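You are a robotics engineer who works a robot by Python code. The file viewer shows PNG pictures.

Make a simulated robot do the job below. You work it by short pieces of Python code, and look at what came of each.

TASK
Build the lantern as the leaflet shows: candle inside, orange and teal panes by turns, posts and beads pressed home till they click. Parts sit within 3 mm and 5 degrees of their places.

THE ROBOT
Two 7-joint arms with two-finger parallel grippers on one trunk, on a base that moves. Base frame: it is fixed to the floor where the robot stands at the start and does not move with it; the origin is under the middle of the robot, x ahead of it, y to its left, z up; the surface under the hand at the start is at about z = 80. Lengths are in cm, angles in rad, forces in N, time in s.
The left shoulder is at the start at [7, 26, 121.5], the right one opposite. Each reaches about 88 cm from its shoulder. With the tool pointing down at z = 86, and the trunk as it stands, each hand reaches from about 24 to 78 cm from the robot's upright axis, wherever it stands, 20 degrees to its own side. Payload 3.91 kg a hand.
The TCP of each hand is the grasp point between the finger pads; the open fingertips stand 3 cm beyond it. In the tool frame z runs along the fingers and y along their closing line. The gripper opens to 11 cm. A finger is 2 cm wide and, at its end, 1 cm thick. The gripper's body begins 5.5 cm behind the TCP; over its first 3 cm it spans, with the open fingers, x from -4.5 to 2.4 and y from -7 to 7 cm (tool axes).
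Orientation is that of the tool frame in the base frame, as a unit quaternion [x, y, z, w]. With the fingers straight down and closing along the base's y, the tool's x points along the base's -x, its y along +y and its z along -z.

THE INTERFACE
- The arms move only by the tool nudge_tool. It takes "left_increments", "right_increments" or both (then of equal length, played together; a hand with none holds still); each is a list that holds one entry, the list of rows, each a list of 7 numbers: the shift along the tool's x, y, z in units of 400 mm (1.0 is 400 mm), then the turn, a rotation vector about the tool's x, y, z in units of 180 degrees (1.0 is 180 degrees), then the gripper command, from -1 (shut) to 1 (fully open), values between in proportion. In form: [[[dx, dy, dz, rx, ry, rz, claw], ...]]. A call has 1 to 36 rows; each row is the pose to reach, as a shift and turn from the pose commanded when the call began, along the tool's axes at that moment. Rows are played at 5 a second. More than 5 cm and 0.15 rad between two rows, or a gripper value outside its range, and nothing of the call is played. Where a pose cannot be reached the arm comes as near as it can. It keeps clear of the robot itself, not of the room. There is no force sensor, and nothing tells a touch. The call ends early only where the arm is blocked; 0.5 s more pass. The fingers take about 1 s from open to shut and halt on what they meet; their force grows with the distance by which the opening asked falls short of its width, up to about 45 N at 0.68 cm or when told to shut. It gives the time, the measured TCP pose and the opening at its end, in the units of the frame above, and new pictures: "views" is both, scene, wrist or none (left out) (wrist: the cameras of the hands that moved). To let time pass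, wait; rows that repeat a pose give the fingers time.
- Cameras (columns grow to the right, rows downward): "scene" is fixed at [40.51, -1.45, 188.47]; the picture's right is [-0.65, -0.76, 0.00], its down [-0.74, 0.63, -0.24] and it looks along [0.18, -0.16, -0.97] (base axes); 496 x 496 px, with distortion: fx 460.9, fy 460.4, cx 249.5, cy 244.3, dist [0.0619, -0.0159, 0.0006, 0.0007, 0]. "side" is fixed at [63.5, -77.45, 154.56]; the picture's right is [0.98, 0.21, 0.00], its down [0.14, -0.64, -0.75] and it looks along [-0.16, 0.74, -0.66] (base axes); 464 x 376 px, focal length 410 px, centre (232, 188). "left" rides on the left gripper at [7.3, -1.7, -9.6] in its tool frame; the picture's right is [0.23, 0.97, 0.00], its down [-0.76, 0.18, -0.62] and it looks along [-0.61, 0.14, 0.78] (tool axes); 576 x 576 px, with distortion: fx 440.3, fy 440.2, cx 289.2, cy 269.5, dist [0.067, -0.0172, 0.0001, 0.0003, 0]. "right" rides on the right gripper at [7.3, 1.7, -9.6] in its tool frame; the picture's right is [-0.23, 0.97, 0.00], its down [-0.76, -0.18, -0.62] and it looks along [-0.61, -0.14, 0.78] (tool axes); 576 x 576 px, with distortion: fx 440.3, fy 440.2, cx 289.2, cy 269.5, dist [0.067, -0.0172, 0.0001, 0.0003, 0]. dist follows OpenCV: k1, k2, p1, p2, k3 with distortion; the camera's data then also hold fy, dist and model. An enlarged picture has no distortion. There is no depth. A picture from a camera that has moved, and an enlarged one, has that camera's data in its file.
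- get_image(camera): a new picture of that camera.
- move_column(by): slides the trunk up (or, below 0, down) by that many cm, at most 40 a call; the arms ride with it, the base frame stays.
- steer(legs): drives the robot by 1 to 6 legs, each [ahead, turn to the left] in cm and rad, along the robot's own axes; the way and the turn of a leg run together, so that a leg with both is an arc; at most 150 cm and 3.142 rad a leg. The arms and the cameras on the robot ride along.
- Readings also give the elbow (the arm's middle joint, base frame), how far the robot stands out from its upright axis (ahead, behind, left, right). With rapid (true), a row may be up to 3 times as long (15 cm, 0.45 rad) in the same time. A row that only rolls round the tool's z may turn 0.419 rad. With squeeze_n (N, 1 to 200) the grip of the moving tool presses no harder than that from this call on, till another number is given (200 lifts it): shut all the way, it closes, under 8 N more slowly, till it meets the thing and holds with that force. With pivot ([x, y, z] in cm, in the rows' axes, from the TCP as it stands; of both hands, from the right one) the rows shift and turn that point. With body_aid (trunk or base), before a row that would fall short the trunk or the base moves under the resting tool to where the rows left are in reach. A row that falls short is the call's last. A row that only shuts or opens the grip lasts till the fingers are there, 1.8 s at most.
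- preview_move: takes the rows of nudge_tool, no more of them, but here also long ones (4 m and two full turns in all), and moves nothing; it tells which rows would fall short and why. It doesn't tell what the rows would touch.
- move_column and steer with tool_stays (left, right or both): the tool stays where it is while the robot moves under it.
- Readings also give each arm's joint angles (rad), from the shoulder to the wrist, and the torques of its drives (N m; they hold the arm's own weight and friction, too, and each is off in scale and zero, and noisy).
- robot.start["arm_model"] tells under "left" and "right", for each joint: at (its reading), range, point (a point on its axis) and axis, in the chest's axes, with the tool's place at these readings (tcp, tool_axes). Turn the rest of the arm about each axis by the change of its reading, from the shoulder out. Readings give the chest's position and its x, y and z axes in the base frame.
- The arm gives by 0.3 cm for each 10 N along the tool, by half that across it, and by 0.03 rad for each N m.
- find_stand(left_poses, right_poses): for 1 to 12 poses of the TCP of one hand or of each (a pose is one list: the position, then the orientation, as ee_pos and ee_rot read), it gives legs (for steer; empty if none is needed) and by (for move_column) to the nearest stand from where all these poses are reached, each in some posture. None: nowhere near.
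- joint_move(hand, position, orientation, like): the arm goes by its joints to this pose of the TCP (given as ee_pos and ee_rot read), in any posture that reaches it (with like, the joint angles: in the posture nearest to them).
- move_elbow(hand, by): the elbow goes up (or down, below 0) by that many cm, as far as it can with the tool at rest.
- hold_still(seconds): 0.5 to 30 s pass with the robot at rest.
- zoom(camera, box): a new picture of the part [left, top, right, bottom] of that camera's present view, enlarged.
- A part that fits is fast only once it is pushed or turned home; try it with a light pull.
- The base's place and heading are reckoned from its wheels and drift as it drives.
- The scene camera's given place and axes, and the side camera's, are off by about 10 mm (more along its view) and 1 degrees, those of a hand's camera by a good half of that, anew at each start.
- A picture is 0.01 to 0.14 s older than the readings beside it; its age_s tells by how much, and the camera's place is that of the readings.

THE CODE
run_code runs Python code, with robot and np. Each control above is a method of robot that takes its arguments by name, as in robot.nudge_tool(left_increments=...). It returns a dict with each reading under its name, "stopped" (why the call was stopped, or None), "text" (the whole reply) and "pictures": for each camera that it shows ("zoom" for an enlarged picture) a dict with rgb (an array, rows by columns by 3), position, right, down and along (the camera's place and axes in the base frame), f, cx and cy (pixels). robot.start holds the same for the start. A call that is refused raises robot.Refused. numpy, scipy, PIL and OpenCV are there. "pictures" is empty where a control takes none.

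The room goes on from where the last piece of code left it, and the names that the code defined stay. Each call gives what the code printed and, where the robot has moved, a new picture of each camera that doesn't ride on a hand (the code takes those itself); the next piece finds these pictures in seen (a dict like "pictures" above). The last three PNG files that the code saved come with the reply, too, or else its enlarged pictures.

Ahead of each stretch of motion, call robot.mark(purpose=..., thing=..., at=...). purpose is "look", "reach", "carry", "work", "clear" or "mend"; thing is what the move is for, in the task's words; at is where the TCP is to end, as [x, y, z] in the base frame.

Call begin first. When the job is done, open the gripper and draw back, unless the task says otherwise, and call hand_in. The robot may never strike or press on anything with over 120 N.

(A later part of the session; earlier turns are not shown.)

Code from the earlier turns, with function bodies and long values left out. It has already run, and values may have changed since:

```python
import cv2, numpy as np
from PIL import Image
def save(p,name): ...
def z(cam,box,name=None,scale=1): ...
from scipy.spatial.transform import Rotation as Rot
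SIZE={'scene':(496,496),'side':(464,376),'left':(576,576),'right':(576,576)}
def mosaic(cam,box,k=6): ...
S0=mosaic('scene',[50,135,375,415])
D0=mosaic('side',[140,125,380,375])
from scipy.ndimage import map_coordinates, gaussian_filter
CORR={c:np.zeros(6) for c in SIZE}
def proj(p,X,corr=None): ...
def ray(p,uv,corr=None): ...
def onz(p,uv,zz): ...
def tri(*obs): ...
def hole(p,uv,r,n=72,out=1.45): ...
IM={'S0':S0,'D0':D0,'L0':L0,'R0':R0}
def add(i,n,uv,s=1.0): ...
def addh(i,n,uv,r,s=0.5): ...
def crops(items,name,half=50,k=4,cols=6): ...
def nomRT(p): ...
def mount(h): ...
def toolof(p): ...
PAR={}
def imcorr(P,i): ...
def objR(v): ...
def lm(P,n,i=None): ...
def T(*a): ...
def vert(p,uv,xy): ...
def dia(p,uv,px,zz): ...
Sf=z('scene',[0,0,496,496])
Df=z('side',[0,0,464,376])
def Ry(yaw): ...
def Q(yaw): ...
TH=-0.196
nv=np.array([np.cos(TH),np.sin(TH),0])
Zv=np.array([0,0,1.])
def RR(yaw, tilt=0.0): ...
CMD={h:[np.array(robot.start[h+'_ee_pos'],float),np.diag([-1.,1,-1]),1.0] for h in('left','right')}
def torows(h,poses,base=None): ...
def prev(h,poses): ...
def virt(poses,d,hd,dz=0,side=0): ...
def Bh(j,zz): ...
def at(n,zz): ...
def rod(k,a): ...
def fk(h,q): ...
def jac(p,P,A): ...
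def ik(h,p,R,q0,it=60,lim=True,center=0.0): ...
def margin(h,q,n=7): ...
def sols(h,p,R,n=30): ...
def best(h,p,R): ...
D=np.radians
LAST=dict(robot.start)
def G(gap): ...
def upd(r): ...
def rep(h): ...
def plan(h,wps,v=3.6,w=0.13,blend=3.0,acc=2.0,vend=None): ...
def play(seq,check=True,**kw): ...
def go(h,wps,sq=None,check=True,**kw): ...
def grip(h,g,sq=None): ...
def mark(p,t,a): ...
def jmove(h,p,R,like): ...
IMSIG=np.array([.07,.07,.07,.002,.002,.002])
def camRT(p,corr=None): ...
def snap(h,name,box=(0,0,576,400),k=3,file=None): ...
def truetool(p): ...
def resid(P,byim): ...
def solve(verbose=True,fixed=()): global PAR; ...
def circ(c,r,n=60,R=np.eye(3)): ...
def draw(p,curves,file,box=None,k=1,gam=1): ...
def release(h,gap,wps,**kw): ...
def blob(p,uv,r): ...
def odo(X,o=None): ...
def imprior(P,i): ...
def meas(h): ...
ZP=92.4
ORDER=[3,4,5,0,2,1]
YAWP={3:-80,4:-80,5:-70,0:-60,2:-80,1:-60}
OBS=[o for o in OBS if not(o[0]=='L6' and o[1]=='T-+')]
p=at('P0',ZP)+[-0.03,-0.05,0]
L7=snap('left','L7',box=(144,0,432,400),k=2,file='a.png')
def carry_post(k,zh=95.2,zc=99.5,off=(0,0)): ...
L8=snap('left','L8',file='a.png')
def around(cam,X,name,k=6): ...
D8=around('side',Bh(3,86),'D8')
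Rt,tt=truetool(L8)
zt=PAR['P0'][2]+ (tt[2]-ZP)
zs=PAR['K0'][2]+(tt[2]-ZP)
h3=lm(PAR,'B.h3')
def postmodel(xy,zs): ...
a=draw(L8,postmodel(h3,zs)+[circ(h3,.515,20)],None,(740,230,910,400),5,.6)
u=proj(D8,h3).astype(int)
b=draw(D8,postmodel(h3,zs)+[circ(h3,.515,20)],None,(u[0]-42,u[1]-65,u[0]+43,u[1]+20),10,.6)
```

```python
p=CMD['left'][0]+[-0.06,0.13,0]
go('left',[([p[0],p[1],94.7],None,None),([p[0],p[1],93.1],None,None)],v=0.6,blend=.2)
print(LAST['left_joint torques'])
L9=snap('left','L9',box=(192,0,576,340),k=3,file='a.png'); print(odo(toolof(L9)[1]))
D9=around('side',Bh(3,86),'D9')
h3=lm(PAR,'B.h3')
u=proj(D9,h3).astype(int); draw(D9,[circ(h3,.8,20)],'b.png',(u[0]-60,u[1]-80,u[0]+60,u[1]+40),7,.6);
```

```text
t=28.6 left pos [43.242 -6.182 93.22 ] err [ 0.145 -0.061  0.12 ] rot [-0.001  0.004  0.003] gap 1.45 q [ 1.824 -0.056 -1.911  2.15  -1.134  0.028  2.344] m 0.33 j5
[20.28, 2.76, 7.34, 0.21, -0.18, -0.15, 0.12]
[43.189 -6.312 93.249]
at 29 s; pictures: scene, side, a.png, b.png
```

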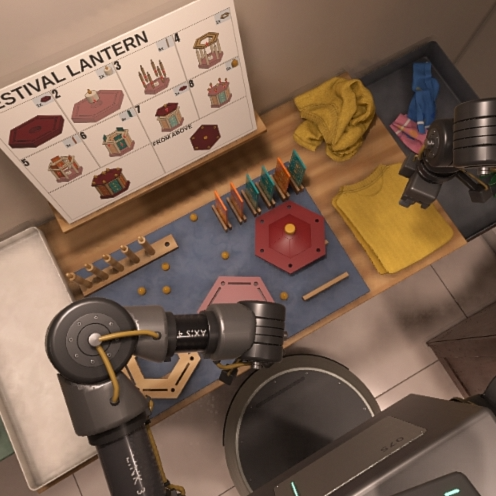

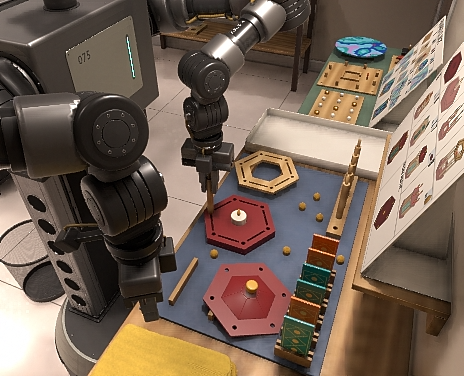

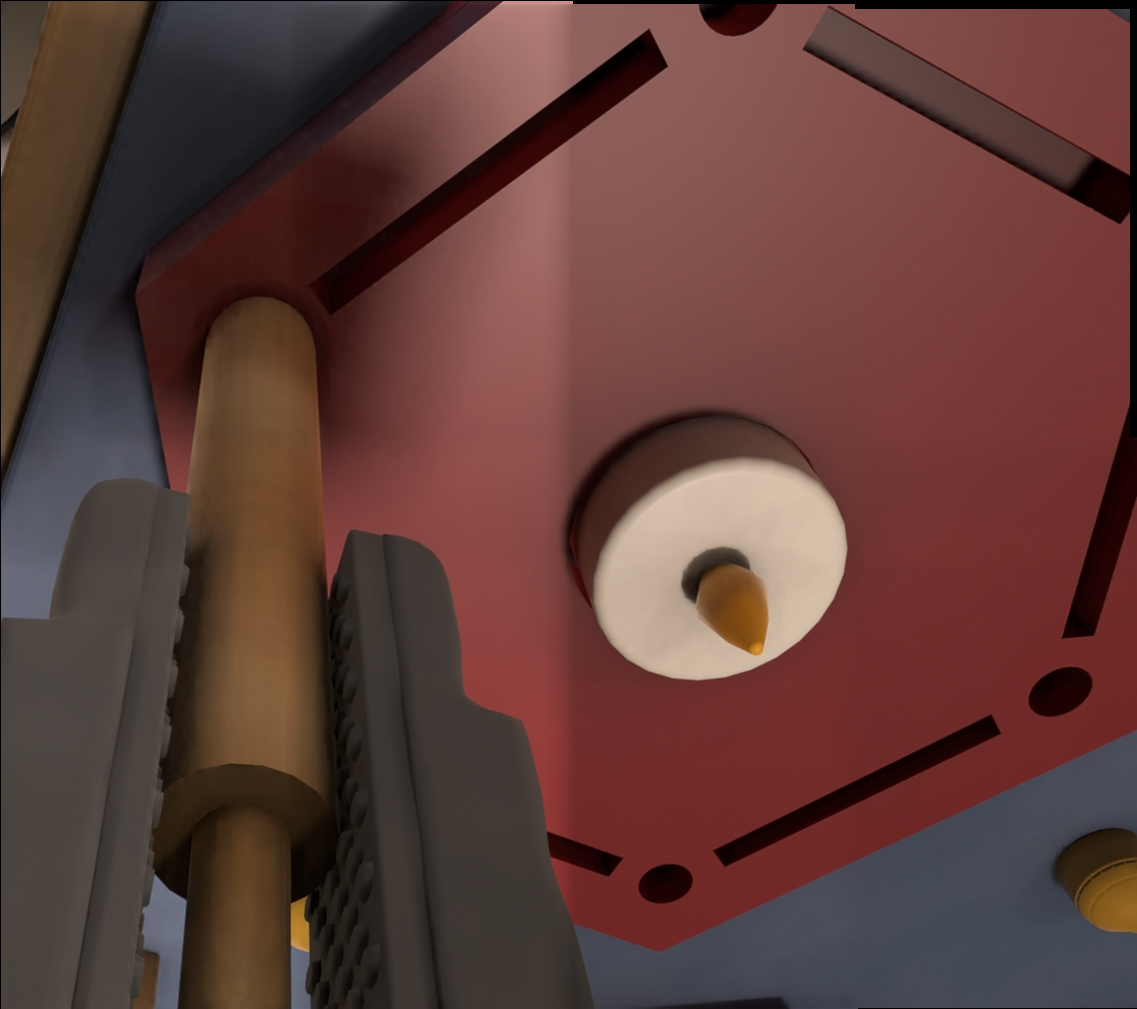

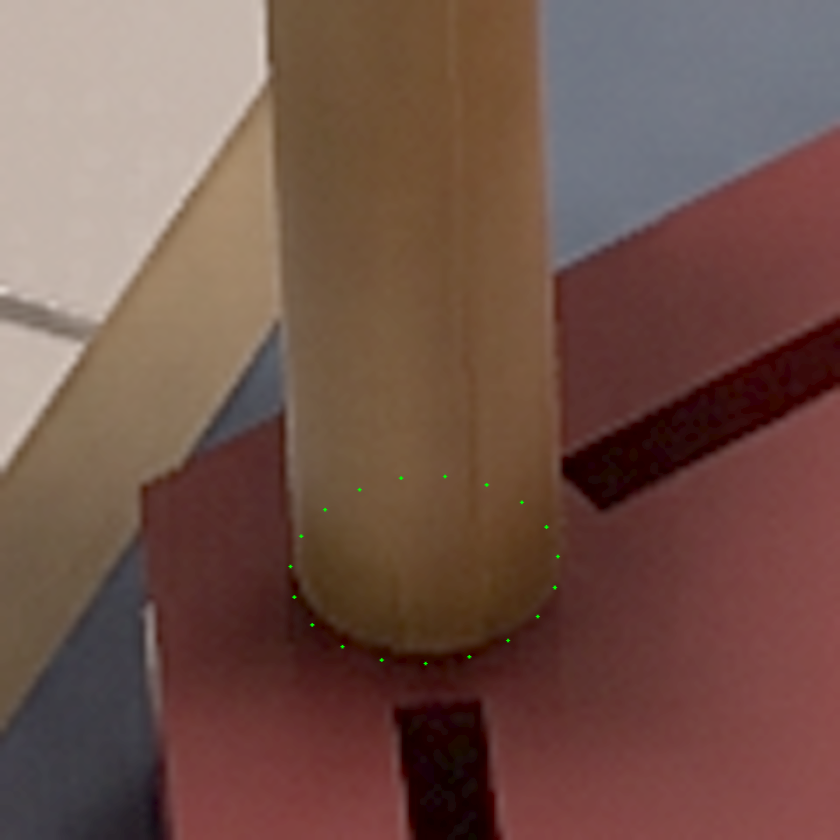

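```python
def wrench(h,tau0):
    q=np.array(LAST[h+'_joint angles']); p,R,P,A=fk(h,q); J=np.cross(A,p-P)/100
    dt=np.array(LAST[h+'_joint torques'])-tau0
    F=np.linalg.lstsq(J,-dt,rcond=None)[0]; return F
tau0=np.array(LAST['left_joint torques'])
p=CMD['left'][0].copy()
mark('work','post',[p[0],p[1],93.05])
go('left',[([p[0],p[1],92.2],None,None)],v=0.35)
print(LAST['left_joint torques'],wrench('left',tau0))
L10=snap('left','L10',box=(192,0,576,340),k=3,file='a.png'); print(odo(toolof(L10)[1]))
D10=around('side',Bh(3,86),'D10')
u=proj(D10,h3).astype(int); draw(D10,[circ(h3,.8,20)],'b.png',(u[0]-60,u[1]-80,u[0]+60,u[1]+40),7,.6);
```

```text
t=29.3 left pos [43.202 -6.162 93.02 ] err [ 0.105 -0.042  0.82 ] rot [-0.    -0.003  0.   ] gap 1.45 q [ 1.82  -0.063 -1.913  2.147 -1.138  0.023  2.346] m 0.33 j5
[14.02, 0.17, 3.73, 0.38, 0.58, -0.22, 0.14] [ 1.373  3.316 21.67 ]
[43.085 -6.343 93.016]
at 29 s; pictures: scene, side, a.png, b.png
```

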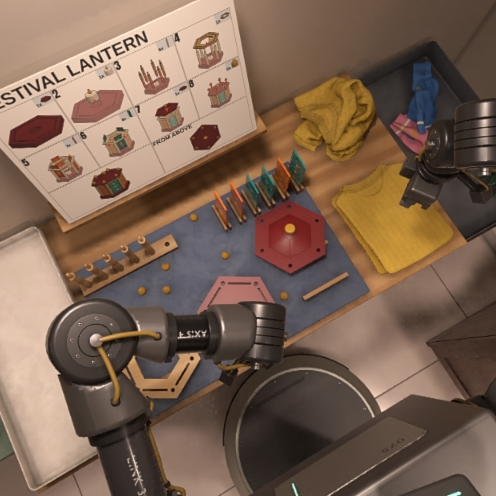

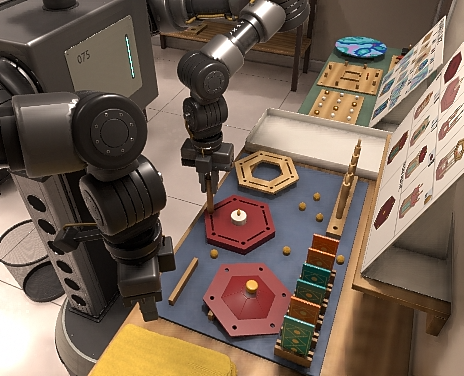

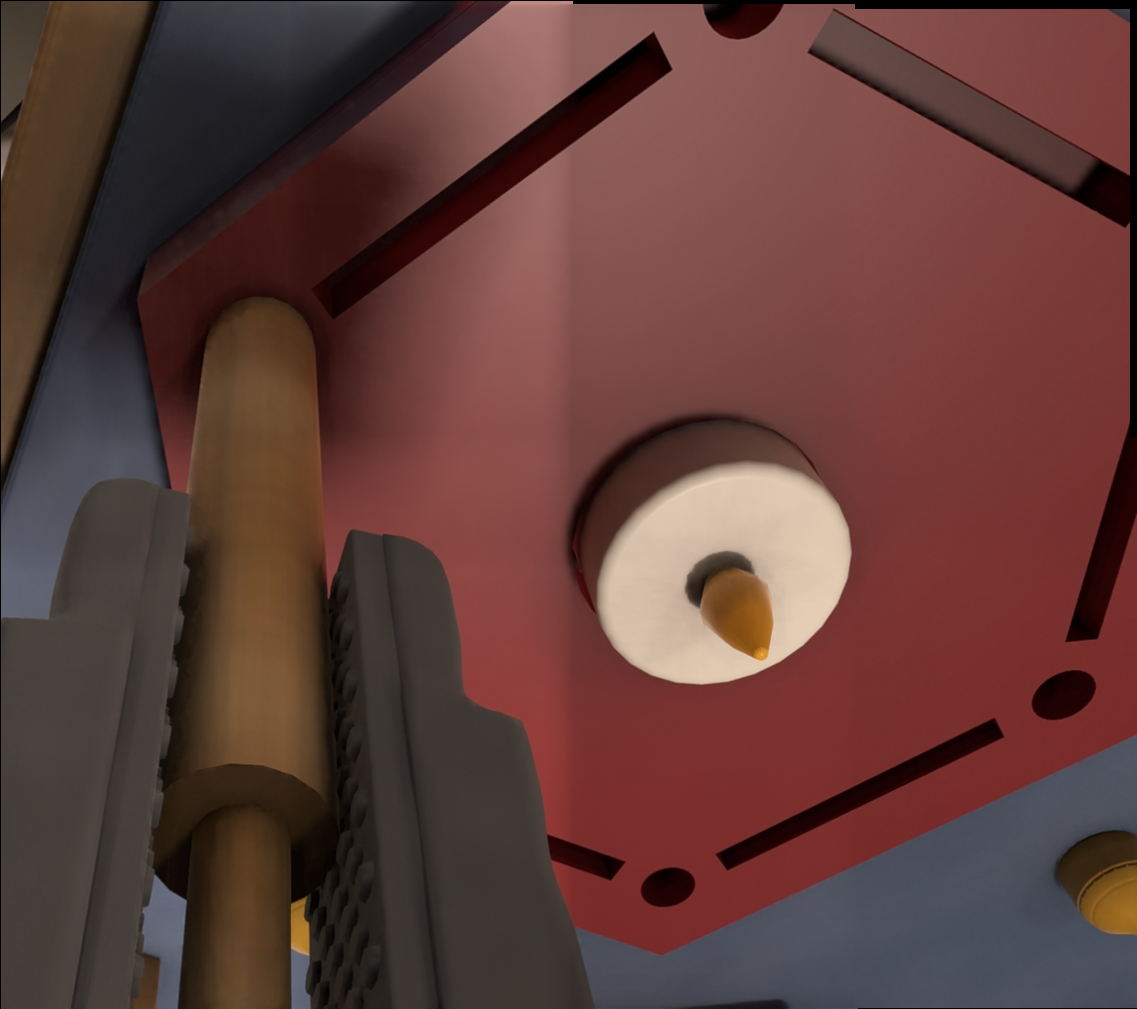

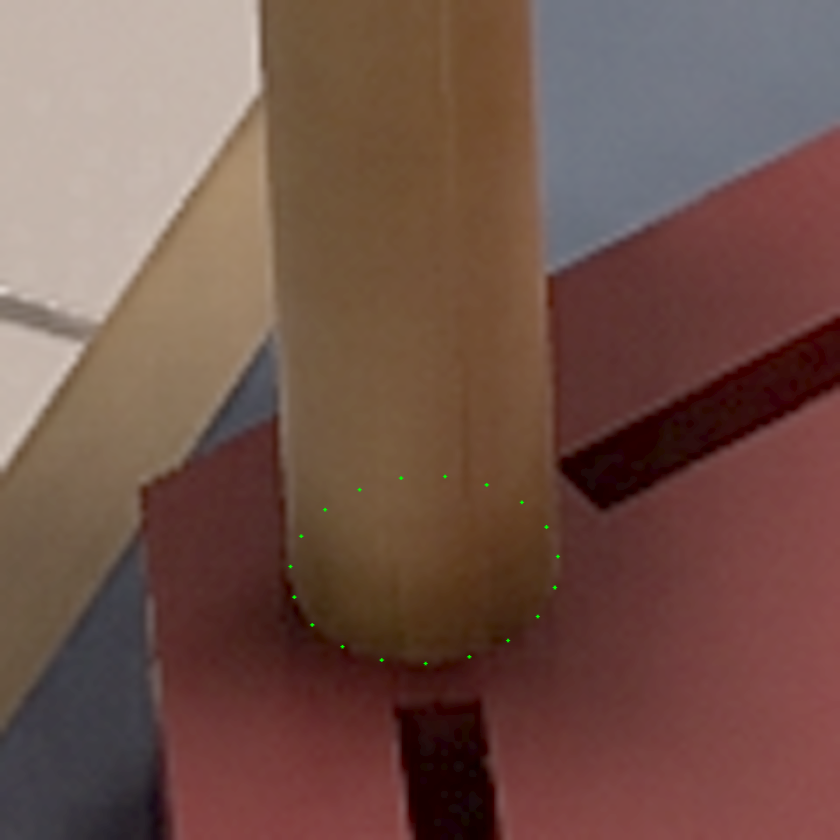

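```python
go('left',[([p[0],p[1],92.98],None,None)],v=0.8)
go('left',[([p[0],p[1],93.35],None,None)],v=0.3,sq=4)
print(LAST['left_joint torques'],wrench('left',tau0))
L11=snap('left','L11',box=(192,0,576,340),k=3,file='a.png'); print(odo(toolof(L11)[1]))
D11=around('side',Bh(3,86),'D11')
u=proj(D11,h3).astype(int); draw(D11,[circ(h3,.8,20),np.array([lm(PAR,f'B.c{j}') for j in range(6)])],'b.png',(u[0]-60,u[1]-80,u[0]+60,u[1]+40),7,.6);
```

```text
t=30.0 left pos [43.212 -6.132 93.03 ] err [ 0.115 -0.012  0.05 ] rot [-0.001 -0.001 -0.002] gap 1.45 q [ 1.822 -0.059 -1.909  2.155 -1.138  0.021  2.351] m 0.33 j5
t=31.0 left pos [43.292 -6.132 93.2  ] err [ 0.195 -0.011 -0.15 ] rot [0.    0.006 0.   ] gap 1.58 q [ 1.824 -0.054 -1.906  2.152 -1.14   0.031  2.342] m 0.33 j5
[21.02, 3.03, 8.65, 0.36, 0.14, 0.04, 0.11] [ 1.073  0.328 -4.421]
[43.261 -6.062 93.246]
at 31 s; pictures: scene, side, a.png, b.png
```

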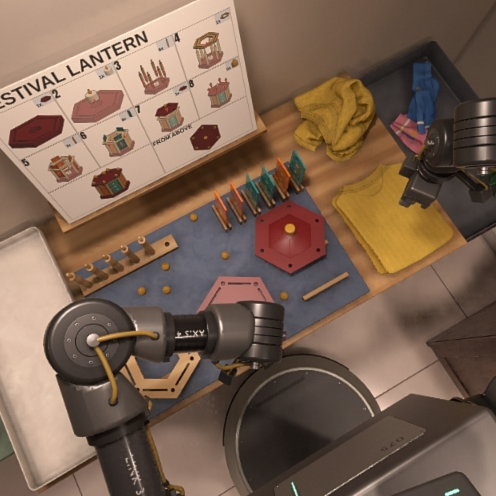

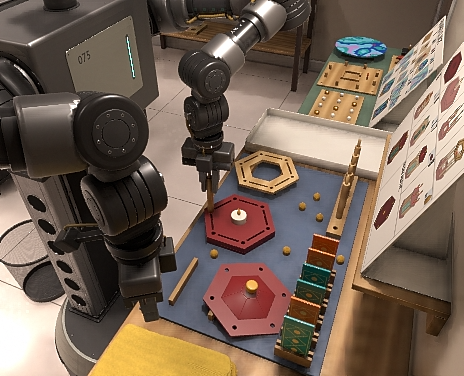

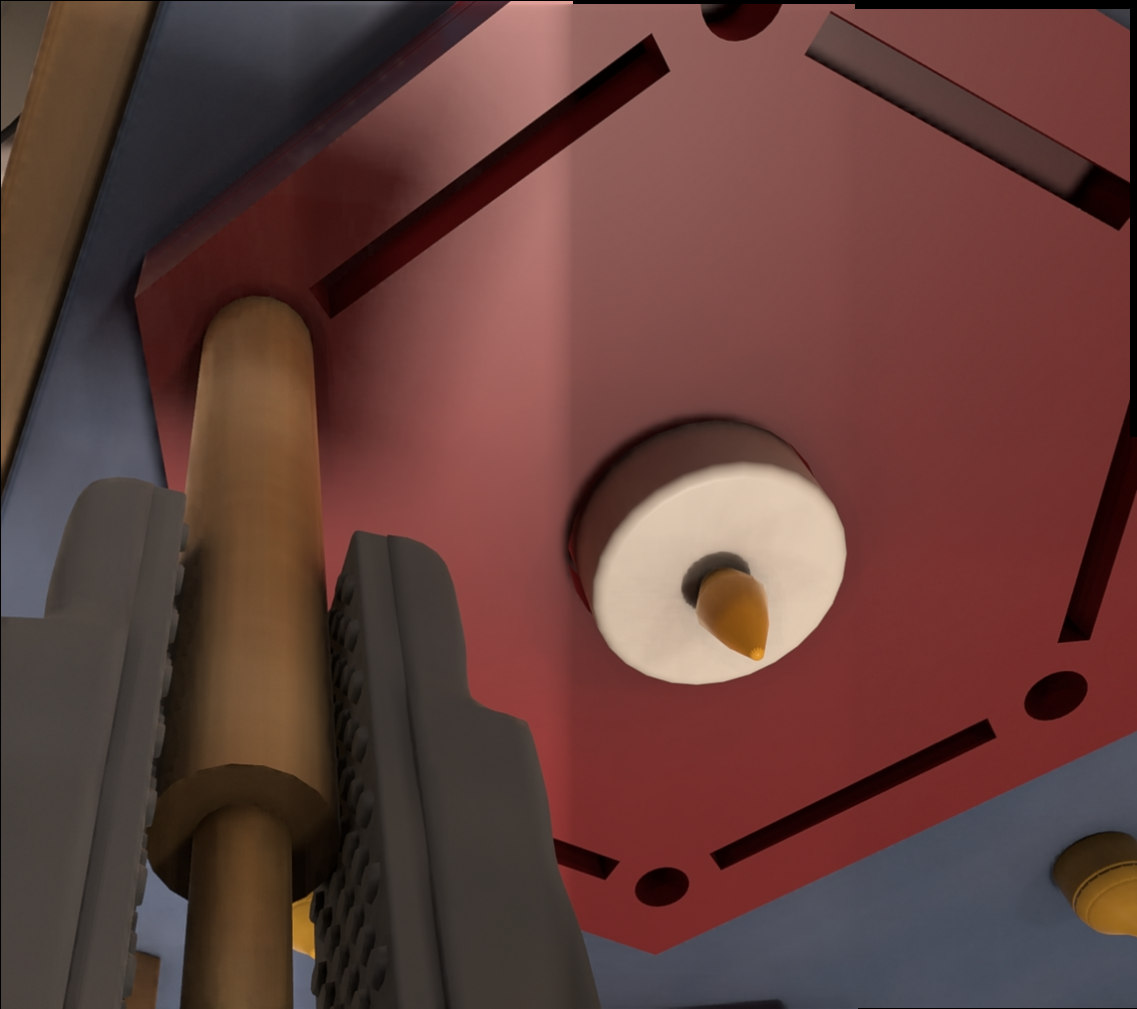

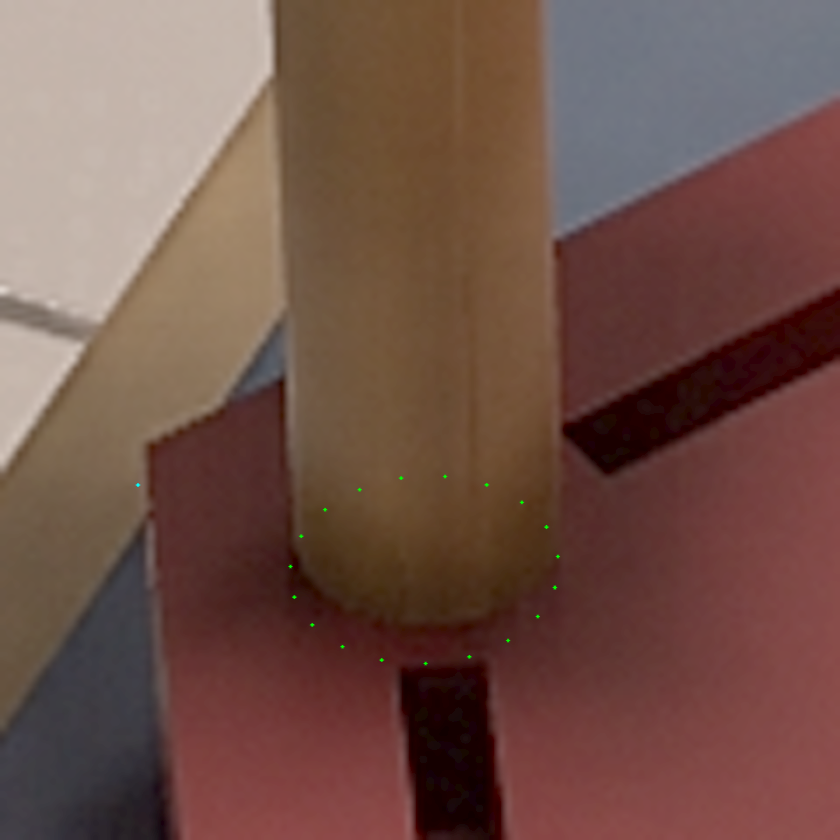

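```python
def letgo(h,zdown,gap,wps,sq=200,**kw):
    """set back down, open, and flow on to the next place"""
    p=CMD[h][0].copy(); R=CMD[h][1]; g0=CMD[h][2]; pd=np.r_[p[:2],zdown]
    first=[(pd,R,g0),(pd,R,G(gap))] if abs(zdown-p[2])>1e-3 else [(pd,R,G(gap))]
    CMD[h]=[pd,R,G(gap)]; s=plan(h,wps,**kw); CMD[h]=[p,R,g0]
    return play({h:first+s},**({} if sq is None else dict(squeeze_n=sq)))
def next_post(j,zdown):
    p=CMD['left'][0].copy(); tgt=at(f'P{j}',ZP)+[-0.03,-0.03,0]
    mark('clear','post',[p[0],p[1],100.5])
    letgo('left',zdown,2.8,[(np.r_[p[:2],102.2],None,None),(np.r_[(tgt-4.5*nv)[:2],102.2],RR(TH),None),(np.r_[tgt[:2],101.5],None,None),(tgt,None,None)],sq=None,blend=2.2,acc=1.5)
print(robot.mark.__doc__)
```

```text
None
at 31 s; pictures: none, as the robot has not moved
```

```python
def setdown_open(h,zdown,gap,thing):
    p=CMD[h][0].copy(); R=CMD[h][1]; pd=np.r_[p[:2],zdown]
    mark('clear',thing,pd)
    return play({h:[(pd,R,CMD[h][2]),(pd,R,G(gap))]})
def next_post(j):
    p=CMD['left'][0].copy(); tgt=at(f'P{j}',ZP)+[-0.03,-0.03,0]
    mark('reach','post',tgt)
    go('left',[(np.r_[p[:2],102.4],None,None),(np.r_[(tgt-4.5*nv)[:2],102.4],RR(TH),None),(np.r_[tgt[:2],101.7],None,None),(tgt,None,None)],sq=200,blend=2.2,acc=1.5)
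setdown_open('left',92.98,2.8,'post')
next_post(1)
L12=snap('left','L12',box=(144,0,432,400),k=2,file='a.png'); print(odo(toolof(L12)[1]))
S12=snap('scene','S12',(190,264,290,364),6,file='b.png'); D12=snap('side','D12',(195,165,285,260),6,file='c.png')
```

```text
t=31.7 left pos [43.262 -6.162 92.84 ] err [ 0.165 -0.041 -0.14 ] rot [0.    0.008 0.   ] gap 2.75 q [ 1.817 -0.056 -1.911  2.149 -1.138  0.024  2.34 ] m 0.33 j5
t=36.4 left pos [74.792 -1.325 92.22 ] err [ 0.038  0.025 -0.18 ] rot [ 0.004 -0.002 -0.   ] gap 2.75 q [ 1.724  0.038 -2.135  0.988 -1.175  0.426  2.562] m 0.29 j5
[74.794 -1.433 92.332]
at 36 s; pictures: scene, side, a.png, b.png, c.png
```

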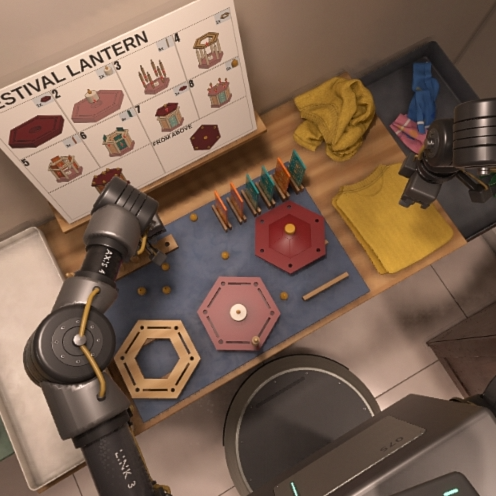

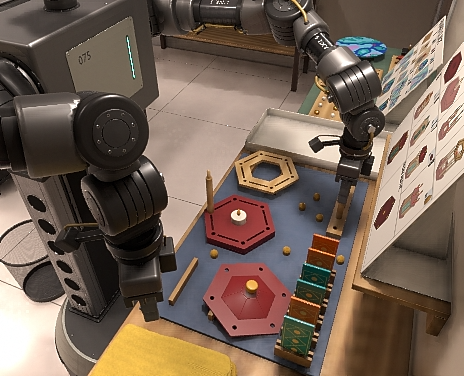

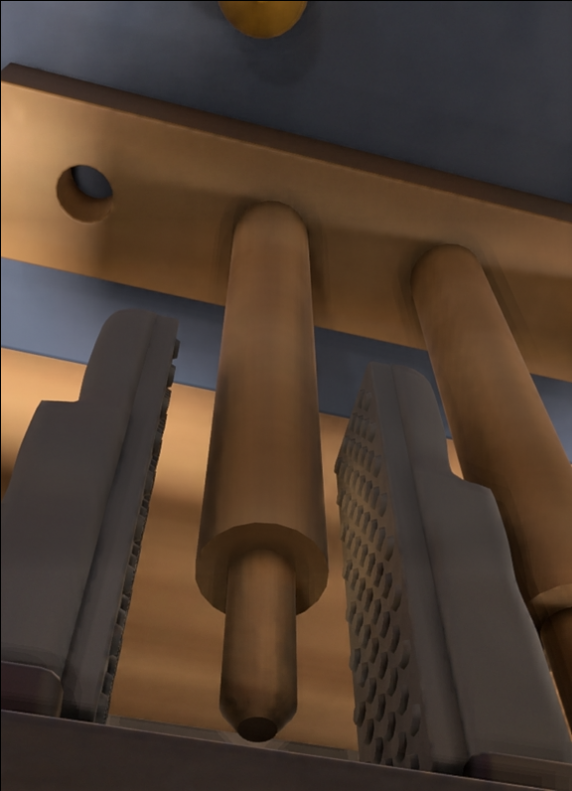

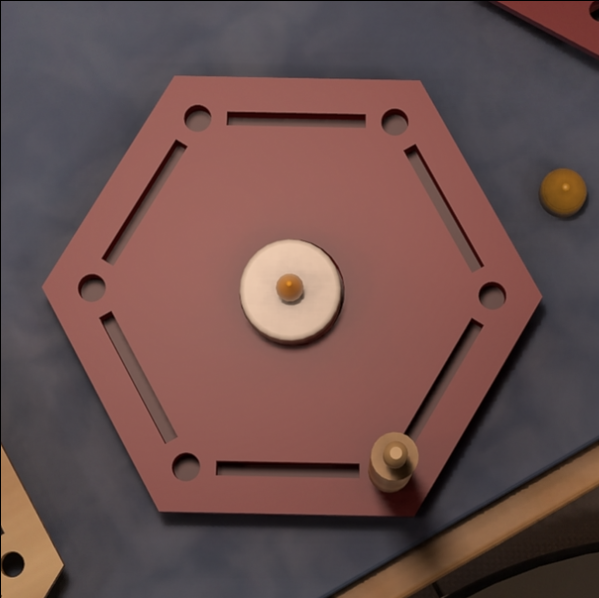

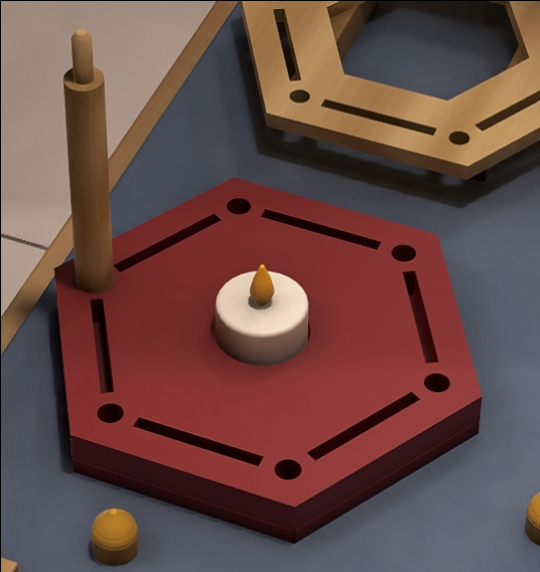

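```python
def seg(a,b,n):
    a=np.array(a,float);b=np.array(b,float); s=(np.arange(n)+.5)/n; return a+(b-a)*s[:,None],np.tile((b-a)/np.linalg.norm(b-a),(n,1))
def cir(c,r,n):
    a=np.linspace(0,2*np.pi,n,endpoint=False); return np.array(c)+r*np.c_[np.cos(a),np.sin(a),0*a],np.c_[-np.sin(a),np.cos(a),0*a]
def cat(l): return np.vstack([a for a,b in l]),np.vstack([b for a,b in l])
def U(a): return np.array([np.cos(a),np.sin(a),0])
def hexmodel(kind,holes=range(6),slots=range(6)):
    RH=PAR['dim'][0]; l=[]
    for j in range(6):
        a=j*np.pi/3
        if j in holes: l.append(cir(RH*U(a),{'B':.512,'G':.457,'F':.452}[kind],20))
        l.append(seg(9.49*U(a),9.49*U(a+np.pi/3),16))
        if kind in 'BG' and j in slots:
            n=U(a+np.pi/6); t=U(a+np.pi/6+np.pi/2); c=n*RH*np.cos(np.pi/6)
            for s in(-1,1):
                l.append(seg(c+s*.25*n-2.6*t,c+s*.25*n+2.6*t,10)); l.append(seg(c-.17*n+s*2.66*t,c+.17*n+s*2.66*t,3))
        if kind=='G': l.append(seg(PAR['dim'][3]*U(a),PAR['dim'][3]*U(a+np.pi/3),10))
    return cat(l)
def place(m,v):
    v=np.r_[v,np.zeros(6-len(v))]; R=objR(v); return m[0]@R.T+v[:3],m[1]@R.T
def edges(p,X,Tn,w,corr=None,mask=None,gmin=2.0):
    if 'sm' not in p: p['sm']=gaussian_filter(np.sqrt(p['rgb'].astype(np.float32))*12,(.8,.8,0))
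    im=p['sm']; u=proj(p,X,corr); t=proj(p,X+Tn*.01,corr)-u; t/=np.linalg.norm(t,axis=1)[:,None]; n=np.c_[-t[:,1],t[:,0]]
    s=np.arange(-w-1,w+1.01,.5); g=0
    v=0
    for o in(-1.5,0,1.5):
        q=u[:,None]+n[:,None]*s[None,:,None]+t[:,None]*o
        v=v+np.stack([map_coordinates(im[...,k],[q[...,1],q[...,0]],order=1) for k in range(3)],-1)/3
    g=np.linalg.norm(v[:,2:]-v[:,:-2],axis=2); s=s[1:-1]
    j=np.argmax((g*np.exp(-.5*(s/(w*1.0))**2))[:,1:-1],1)+1; i=np.arange(len(u))
    for _ in range(3):
        j=np.where((g[i,np.minimum(j+1,len(s)-1)]>g[i,j])&(j<len(s)-2),j+1,j); j=np.where((g[i,j-1]>g[i,j])&(j>1),j-1,j)
    a,b,c=g[i,j-1],g[i,j],g[i,j+1]; d=s[j]+.5*np.clip(.5*(a-c)/np.minimum(a-2*b+c,-1e-6),-1,1)
    ok=(b>gmin)&(b>=a)&(b>=c)&(u[:,0]>w+10)&(u[:,1]>w+10)&(u[:,0]<im.shape[1]-w-10)&(u[:,1]<im.shape[0]-w-10)
    if mask is not None: ok&=mask(p,X,u)
    return ok,u+n*d[:,None],n
def track(items,x0,sig,ws=(12,6,3,2),xp=None,mask=None,spx=1.0):
    """items: list of (picture, f(x)->(X,T,corr))"""
    x=np.array(x0,float); xp=x.copy() if xp is None else xp; sig=np.array(sig)
    for w in ws:
        E=[]
        for p,f in items:
            X,Tn,c=f(x); E.append(edges(p,X,Tn,w,c,mask))
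        def res(x):
            out=[]
            for (p,f),(ok,q,n) in zip(items,E):
                X,Tn,c=f(x); out.append(((proj(p,X[ok],c)-q[ok])*n[ok]).sum(1))
            return np.concatenate(out)
        for it in range(6):
            r=res(x); J=np.array([(res(x+np.eye(len(x))[k]*sig[k]*1e-3)-r)/1e-3 for k in range(len(x))]).T
            wt=1/(1+(r/(max(.6,w/5)))**2)**2/(spx*2.5)**2
            A=J.T@(J*wt[:,None])+np.eye(len(x)); x=x-sig*np.linalg.solve(A,J.T@(wt*r)+(x-xp)/sig)
    r=res(x); return x,dict(n=len(r),inl=int((np.abs(r)<1).sum()),med=round(float(np.median(np.abs(r))),2),sd=np.sqrt(np.diag(np.linalg.inv(A)))*sig)
def fit_obj(ps,m,v0,sig=(.3,.3,.003,.03),**kw):
    return track([(p,lambda x:(*place(m,x),None)) for p in ps],v0,sig,**kw)
def odocorr(p):
    camRT(p); Rn=p['Rn']; o=PAR['odo']; return np.r_[Rn.T@(odo(p['position'],o)-p['position']),Rn.T@Zv*o[2]]
def fit_cam(p,XT,**kw):
    c0=odocorr(p); c=CORR[p['cam']]
    x,inf=track([(p,lambda x:(XT[0],XT[1],c+x))],c0,IMSIG*1.3,**kw); p['corr']=x; return inf
def camRT(p,corr=None):
    if 'Rn' not in p:
        Rn=np.array([p['right'],p['down'],p['along']]).T
        u,s,vt=np.linalg.svd(Rn); p['Rn']=u@vt
    Rn=p['Rn']
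    if corr is None:
        corr=CORR[p['cam']]
        if 'name' in p and 'im.'+p['name'] in PAR: corr=corr+PAR['im.'+p['name']]
        elif 'corr' in p: corr=corr+p['corr']
        elif p['cam'] in('left','right') and p.get('epoch',1)==1:
            o=PAR['odo']; corr=corr+np.r_[Rn.T@(odo(p['position'],o)-p['position']),Rn.T@Zv*o[2]]
    return Rn@Rot.from_rotvec(corr[3:]).as_matrix(), np.array(p['position'])+Rn@corr[:3]
print(PAR['B'],fit_obj([S0,D0],hexmodel('B'),PAR['B']))
BASE,inf=fit_obj([S12,D12],hexmodel('B',[0,1,2,4,5]),PAR['B']); print(BASE,inf)
def Bh(j,zz): return np.r_[BASE[:2]+PAR['dim'][0]*U(BASE[3]+j*np.pi/3)[:2],zz]
print('post3 tip',T((S12,(395,452)),(D12,(81,32))),Bh(3,0))
draw(S12,[place(hexmodel('B'),BASE)[0]],'a.png',k=2);
```

```text
[50.6   -7.727 83.075 -0.196] (array([50.598, -7.727, 83.075, -0.196]), {'n': 744, 'inl': 731, 'med': 0.23, 'sd': array([0.007, 0.007, 0.003, 0.001])})
[50.565 -7.664 83.075 -0.203] {'n': 701, 'inl': 689, 'med': 0.25, 'sd': array([0.007, 0.007, 0.003, 0.001])}
post3 tip (array([43.15, -6.12, 96.35]), [0.015, 0.015]) [43.128 -6.133  0.   ]
at 36 s; pictures: a.png
```

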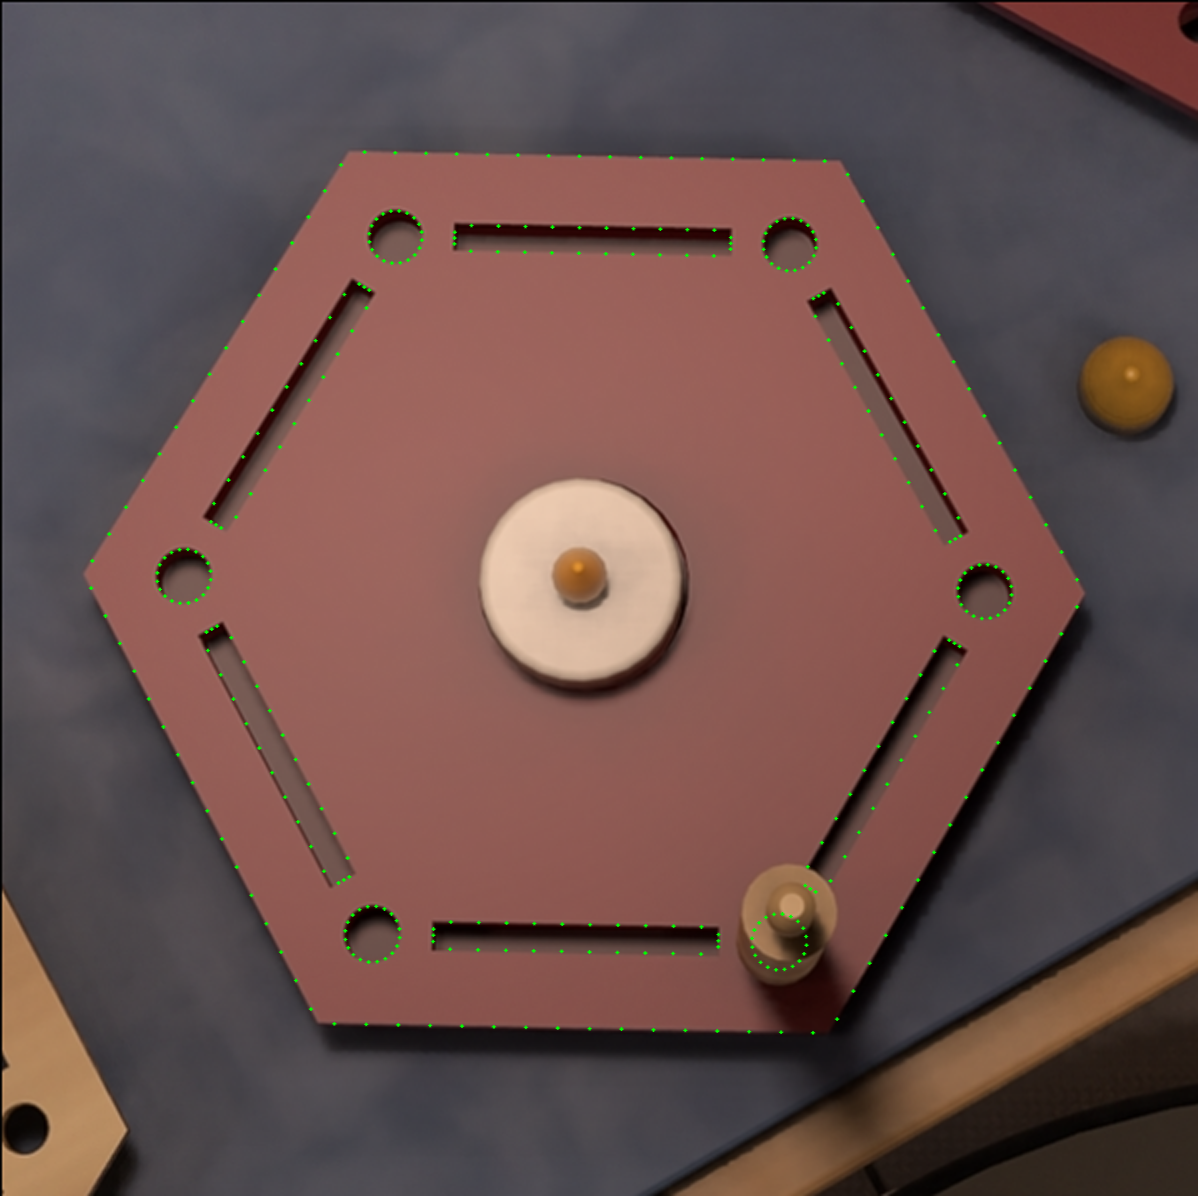

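```python
def cylsil(p,c,ax,r,z0,z1,n):
    t=camRT(p)[1]; d=t-c; d-=ax*(d@ax); L=np.linalg.norm(d); d/=L; e=np.cross(ax,d); ca=r/L; sa=np.sqrt(1-ca*ca)
    return cat([seg(c+ax*z0+r*(ca*d+s*sa*e),c+ax*z1+r*(ca*d+s*sa*e),n) for s in(-1,1)])
def arc(p,c,ax,r,a0,a1,n):
    t=camRT(p)[1]; d=t-c; d-=ax*(d@ax); d/=np.linalg.norm(d); e=np.cross(ax,d)
    a=np.radians(np.r_[np.linspace(a0,a1,n),-np.linspace(a0,a1,n)])[:,None]
    return c+r*(np.cos(a)*d+np.sin(a)*e),-np.sin(a)*d+np.cos(a)*e
def postm(p,x):
    c=x[:3]; ax=np.array([x[3],x[4],1.]); ax/=np.linalg.norm(ax)
    l=[cylsil(p,c,ax,.79,.1,5.5,14),arc(p,c,ax,.79,32 if p['cam']!='side' else 42,80,8)]
    if p['cam']=='side': l+=[cylsil(p,c,ax,.495,-.95,-.55,4),arc(p,c-ax*1.05,ax,.495,55,80,3)]
    return cat(l)
def hover_post(k,tag):
    global BASE
    L=snap('left','L'+tag); Dd=around('side',Bh(k,85.5),'D'+tag)
    done=ORDER[:ORDER.index(k)]
    inf=fit_cam(L,place(hexmodel('B',[j for j in range(6) if j not in done]),BASE),ws=(16,8,4,2))
    Rt,tt=truetool(L); print('cam',inf,'tool',tt,'-cmd',tt-CMD['left'][0])
    x0=np.r_[tt[:2],tt[2]-9.97,0,0]
    x,inf=track([(p,lambda x,p=p:(*postm(p,x),None)) for p in(L,Dd)],x0,[.15,.15,.15,.006,.006],ws=(8,4,3,2))
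    h=Bh(k,BASE[2]); print('post',x,inf,'offset from hole',x[:3]-h)
    u=proj(L,h).astype(int); a=draw(L,[postm(L,x)[0],circ(h,.512,20)],None,(u[0]-85,u[1]-50,u[0]+85,u[1]+120),4,.6)
    u=proj(Dd,h).astype(int); b=draw(Dd,[postm(Dd,x)[0],circ(h,.512,20)],None,(u[0]-42,u[1]-65,u[0]+43,u[1]+20),8,.6)
    Image.fromarray(np.hstack([a,b])).save('a.png')
    Image.fromarray(cv2.resize(draw(L,[place(hexmodel('B'),BASE)[0]],None),None,fx=.6,fy=.6,interpolation=cv2.INTER_AREA)).save('b.png')
    return x[:3]-h
grip('left',-1)
carry_post(4,zh=95.0,off=(-0.06,0.1))
off=hover_post(4,'13')
```

```text
t=37.1 left pos [74.802 -1.305 92.21 ] err [ 0.048  0.045 -0.19 ] rot [ 0.004 -0.002 -0.   ] gap 1.48 q [ 1.724  0.038 -2.135  0.986 -1.175  0.426  2.562] m 0.29 j5
t=41.3 left pos [ 45.603 -13.312  94.92 ] err [ 0.143 -0.073 -0.08 ] rot [0. 0. 0.] gap 1.48 q [ 1.88  -0.183 -1.915  1.876 -1.101  0.173  2.222] m 0.22 j2
cam {'n': 142, 'inl': 110, 'med': 0.35, 'sd': array([0.047, 0.047, 0.037, 0.002, 0.002, 0.001])} tool [ 45.566 -13.295  95.038] -cmd [ 0.106 -0.056  0.038]
post [ 45.535 -13.264  85.187  -0.      0.   ] {'n': 100, 'inl': 80, 'med': 0.53, 'sd': array([0.011, 0.023, 0.068, 0.004, 0.006])} offset from hole [0.015 0.075 2.112]
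at 41 s; pictures: scene, side, a.png, b.png
```

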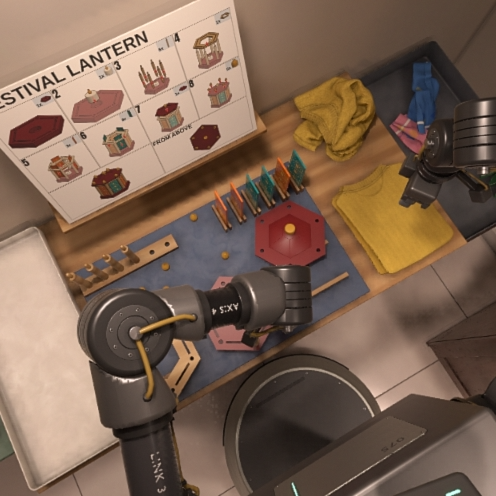

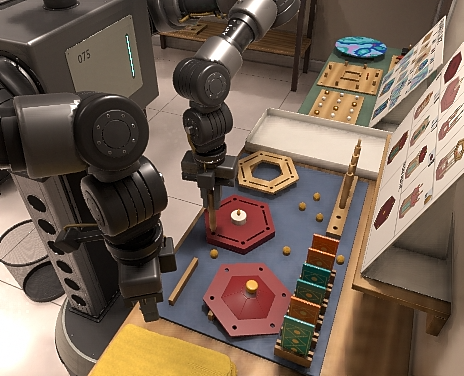

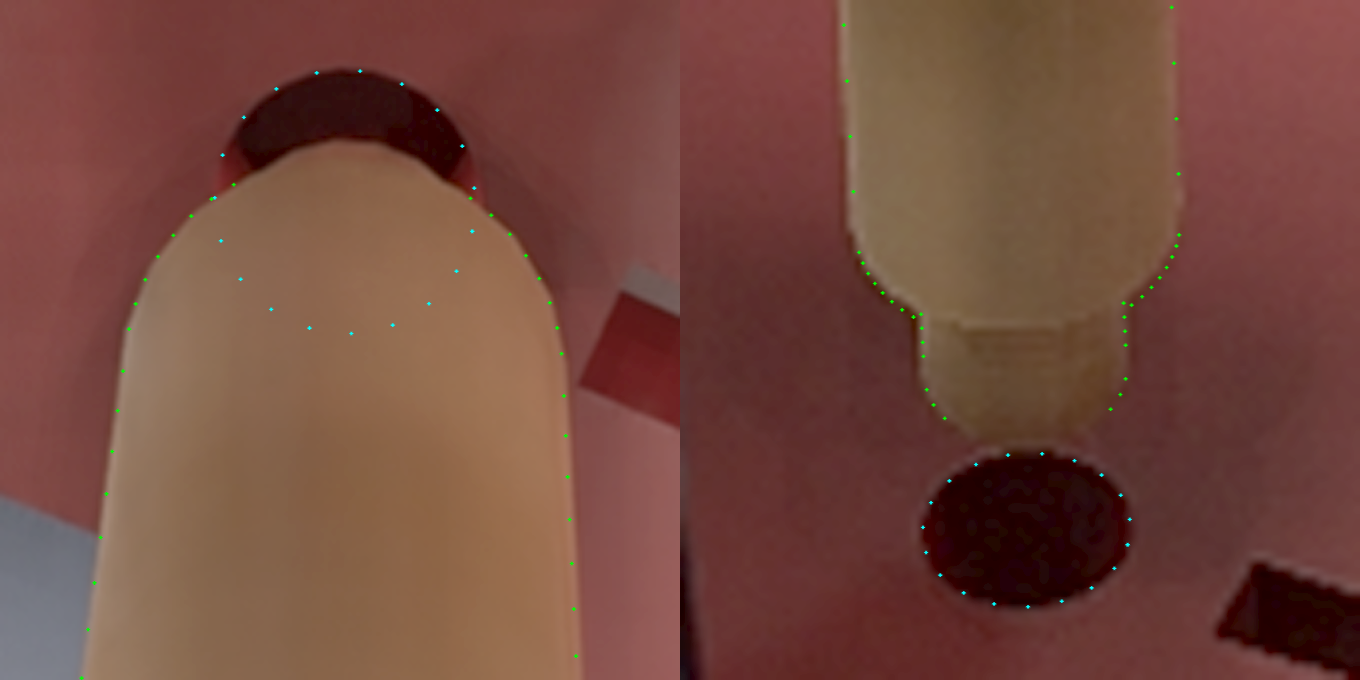

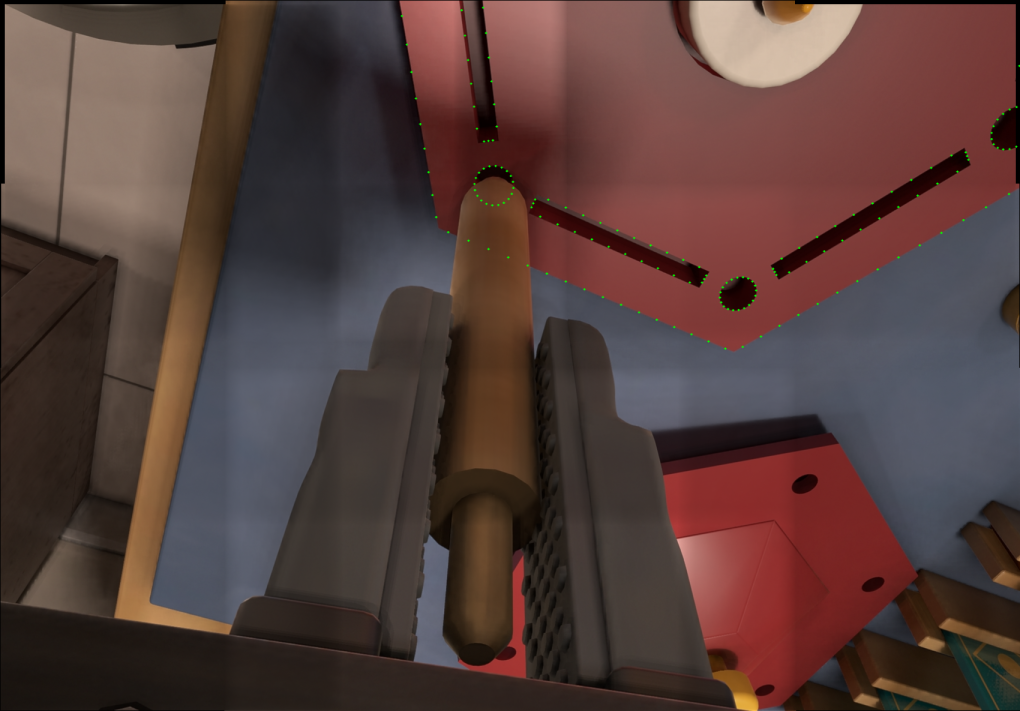

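```python
def press_post(k,off,tag):
    assert np.linalg.norm(off[:2])<.3 and 1.5<off[2]<2.6
    tau0=np.array(LAST['left_joint torques'])
    p=CMD['left'][0]-off; zs=p[2]
    mark('work','post',p)
    R=CMD['left'][1]; g=CMD['left'][2]; z0=CMD['left'][0][2]
    zz=[z0-.15,zs+1.45,zs+1.0,zs+.5,zs+.05,zs-.35,zs-.65,zs-.85]
    play({'left':[(np.r_[p[:2],v],R,g) for v in zz]})
    print('press force',wrench('left',tau0))
    Da=around('side',Bh(k,85.5),'Da'+tag)
    play({'left':[(np.r_[p[:2],v],R,g) for v in(zs-.4,zs,zs+.2,zs+.35)]})
    print('pull force',wrench('left',tau0))
    Db=around('side',Bh(k,85.5),'Db'+tag); h=Bh(k,BASE[2]); u=proj(Da,h).astype(int); bx=(u[0]-55,u[1]-50,u[0]+55,u[1]+50)
    Image.fromarray(np.hstack([draw(q,[circ(h,.79,20),place(hexmodel('B',[]),BASE)[0]],None,bx,6,.6) for q in(Da,Db)])).save('a.png')
    return zs
zs=press_post(4,off,'14')
```

```text
t=43.1 left pos [ 45.514 -13.452  92.79 ] err [ 0.069 -0.138  0.752] rot [0. 0. 0.] gap 1.48 q [ 1.833 -0.197 -1.946  1.85  -1.094  0.131  2.208] m 0.20 j2
press force [ 1.403  4.37  25.543]
t=44.2 left pos [ 45.664 -13.482  93.08 ] err [ 0.219 -0.168 -0.158] rot [-0.007  0.004  0.   ] gap 1.48 q [ 1.834 -0.188 -1.937  1.857 -1.093  0.134  2.206] m 0.21 j2
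pull force [ 2.202 -0.658 -5.003]
at 44 s; pictures: scene, side, a.png
```

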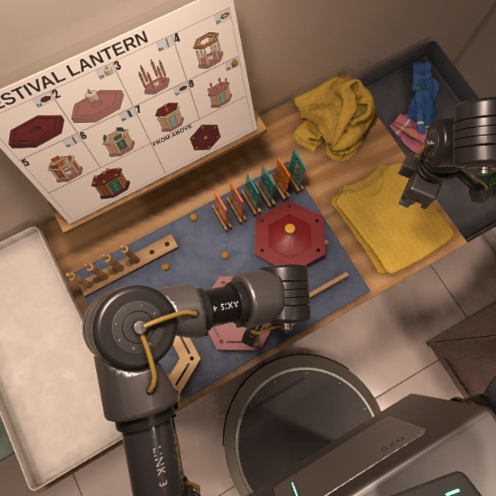

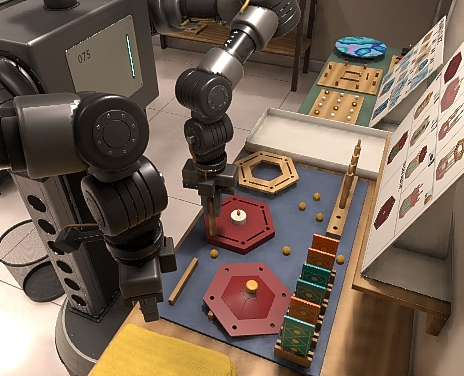

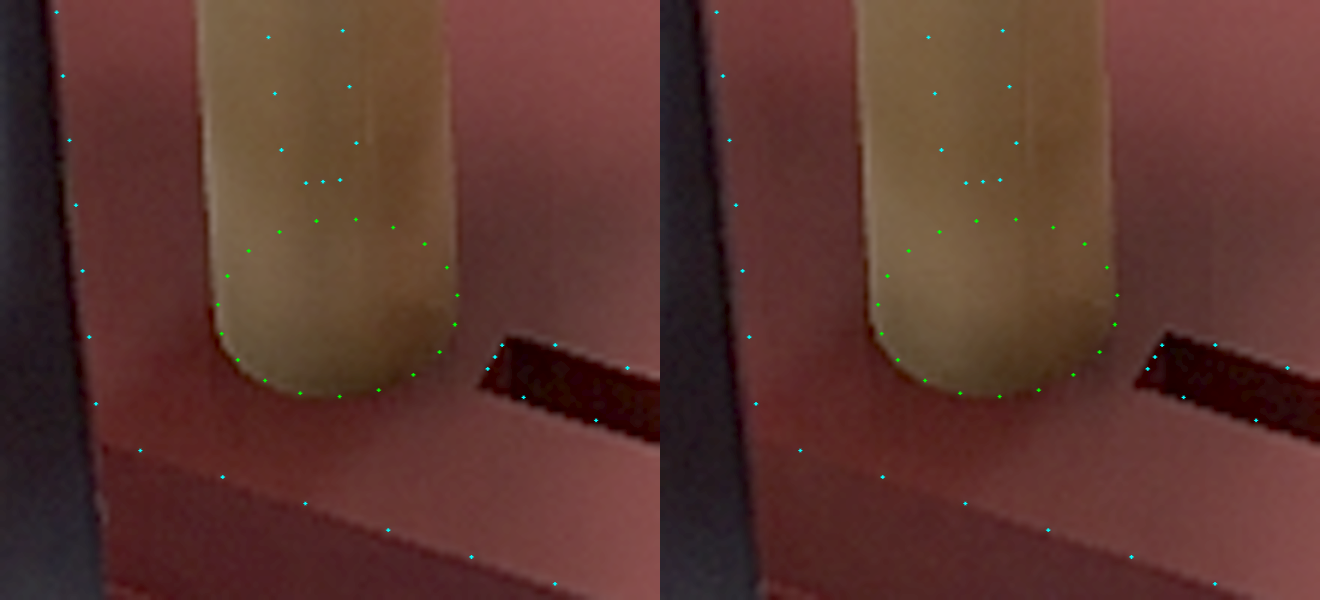

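```python
def refit_base(tag,done):
    global BASE
    S=snap('scene','S'+tag,(190,264,290,364),6); Dd=snap('side','D'+tag,(195,165,285,260),6)
    b,inf=fit_obj([S,Dd],hexmodel('B',[j for j in range(6) if j not in done]),BASE); print('base',b,b-BASE,inf)
    assert inf['inl']>300; BASE=b
    return S,Dd
def cycle(j,zs,tag):
    setdown_open('left',zs,2.8,'post')
    next_post(j)
    S,Dd=refit_base(tag,ORDER[:j])
    Image.fromarray(np.hstack([S['rgb'][:570],Dd['rgb'][:570]])).save('c.png')
    p,R=meas('left'); assert np.linalg.norm(p-CMD['left'][0])<.4
    grip('left',-1); assert 1.35<LAST['left_finger_gap']<1.6
    carry_post(ORDER[j],zh=95.0,off=(-0.06,0.06))
    return hover_post(ORDER[j],tag+'h')
off=cycle(2,zs,'15')
```

```text
t=45.1 left pos [ 45.544 -13.542  92.86 ] err [ 0.099 -0.228 -0.028] rot [0. 0. 0.] gap 2.76 q [ 1.833 -0.197 -1.941  1.85  -1.098  0.134  2.208] m 0.20 j2
t=49.6 left pos [75.696  2.489 92.36 ] err [ 0.171 -0.076 -0.04 ] rot [-0.002 -0.002  0.002] gap 2.76 q [ 1.728  0.134 -2.115  1.044 -1.182  0.393  2.517] m 0.28 j5
base [50.541 -7.819 83.075 -0.2  ] [-0.024 -0.155  0.     0.003] {'n': 633, 'inl': 612, 'med': 0.25, 'sd': array([0.007, 0.008, 0.003, 0.001])}
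t=50.2 left pos [75.706  2.479 92.37 ] err [ 0.181 -0.086 -0.03 ] rot [-0.004 -0.004  0.002] gap 1.46 q [ 1.728  0.133 -2.115  1.042 -1.182  0.393  2.517] m 0.28 j5
t=54.1 left pos [ 53.03 -14.93  94.92] err [ 0.133  0.027 -0.08 ] rot [0.001 0.004 0.001] gap 1.46 q [ 1.868 -0.171 -1.981  1.609 -1.096  0.278  2.136] m 0.23 j2
cam {'n': 109, 'inl': 79, 'med': 0.36, 'sd': array([0.049, 0.044, 0.035, 0.002, 0.002, 0.001])} tool [ 53.029 -14.94   95.031] -cmd [0.131 0.016 0.031]
post [ 52.984 -14.852  85.076   0.      0.   ] {'n': 101, 'inl': 86, 'med': 0.35, 'sd': array([0.01 , 0.018, 0.046, 0.004, 0.006])} offset from hole [0.026 0.165 2.001]
at 54 s; pictures: scene, side, c.png, a.png, b.png
```

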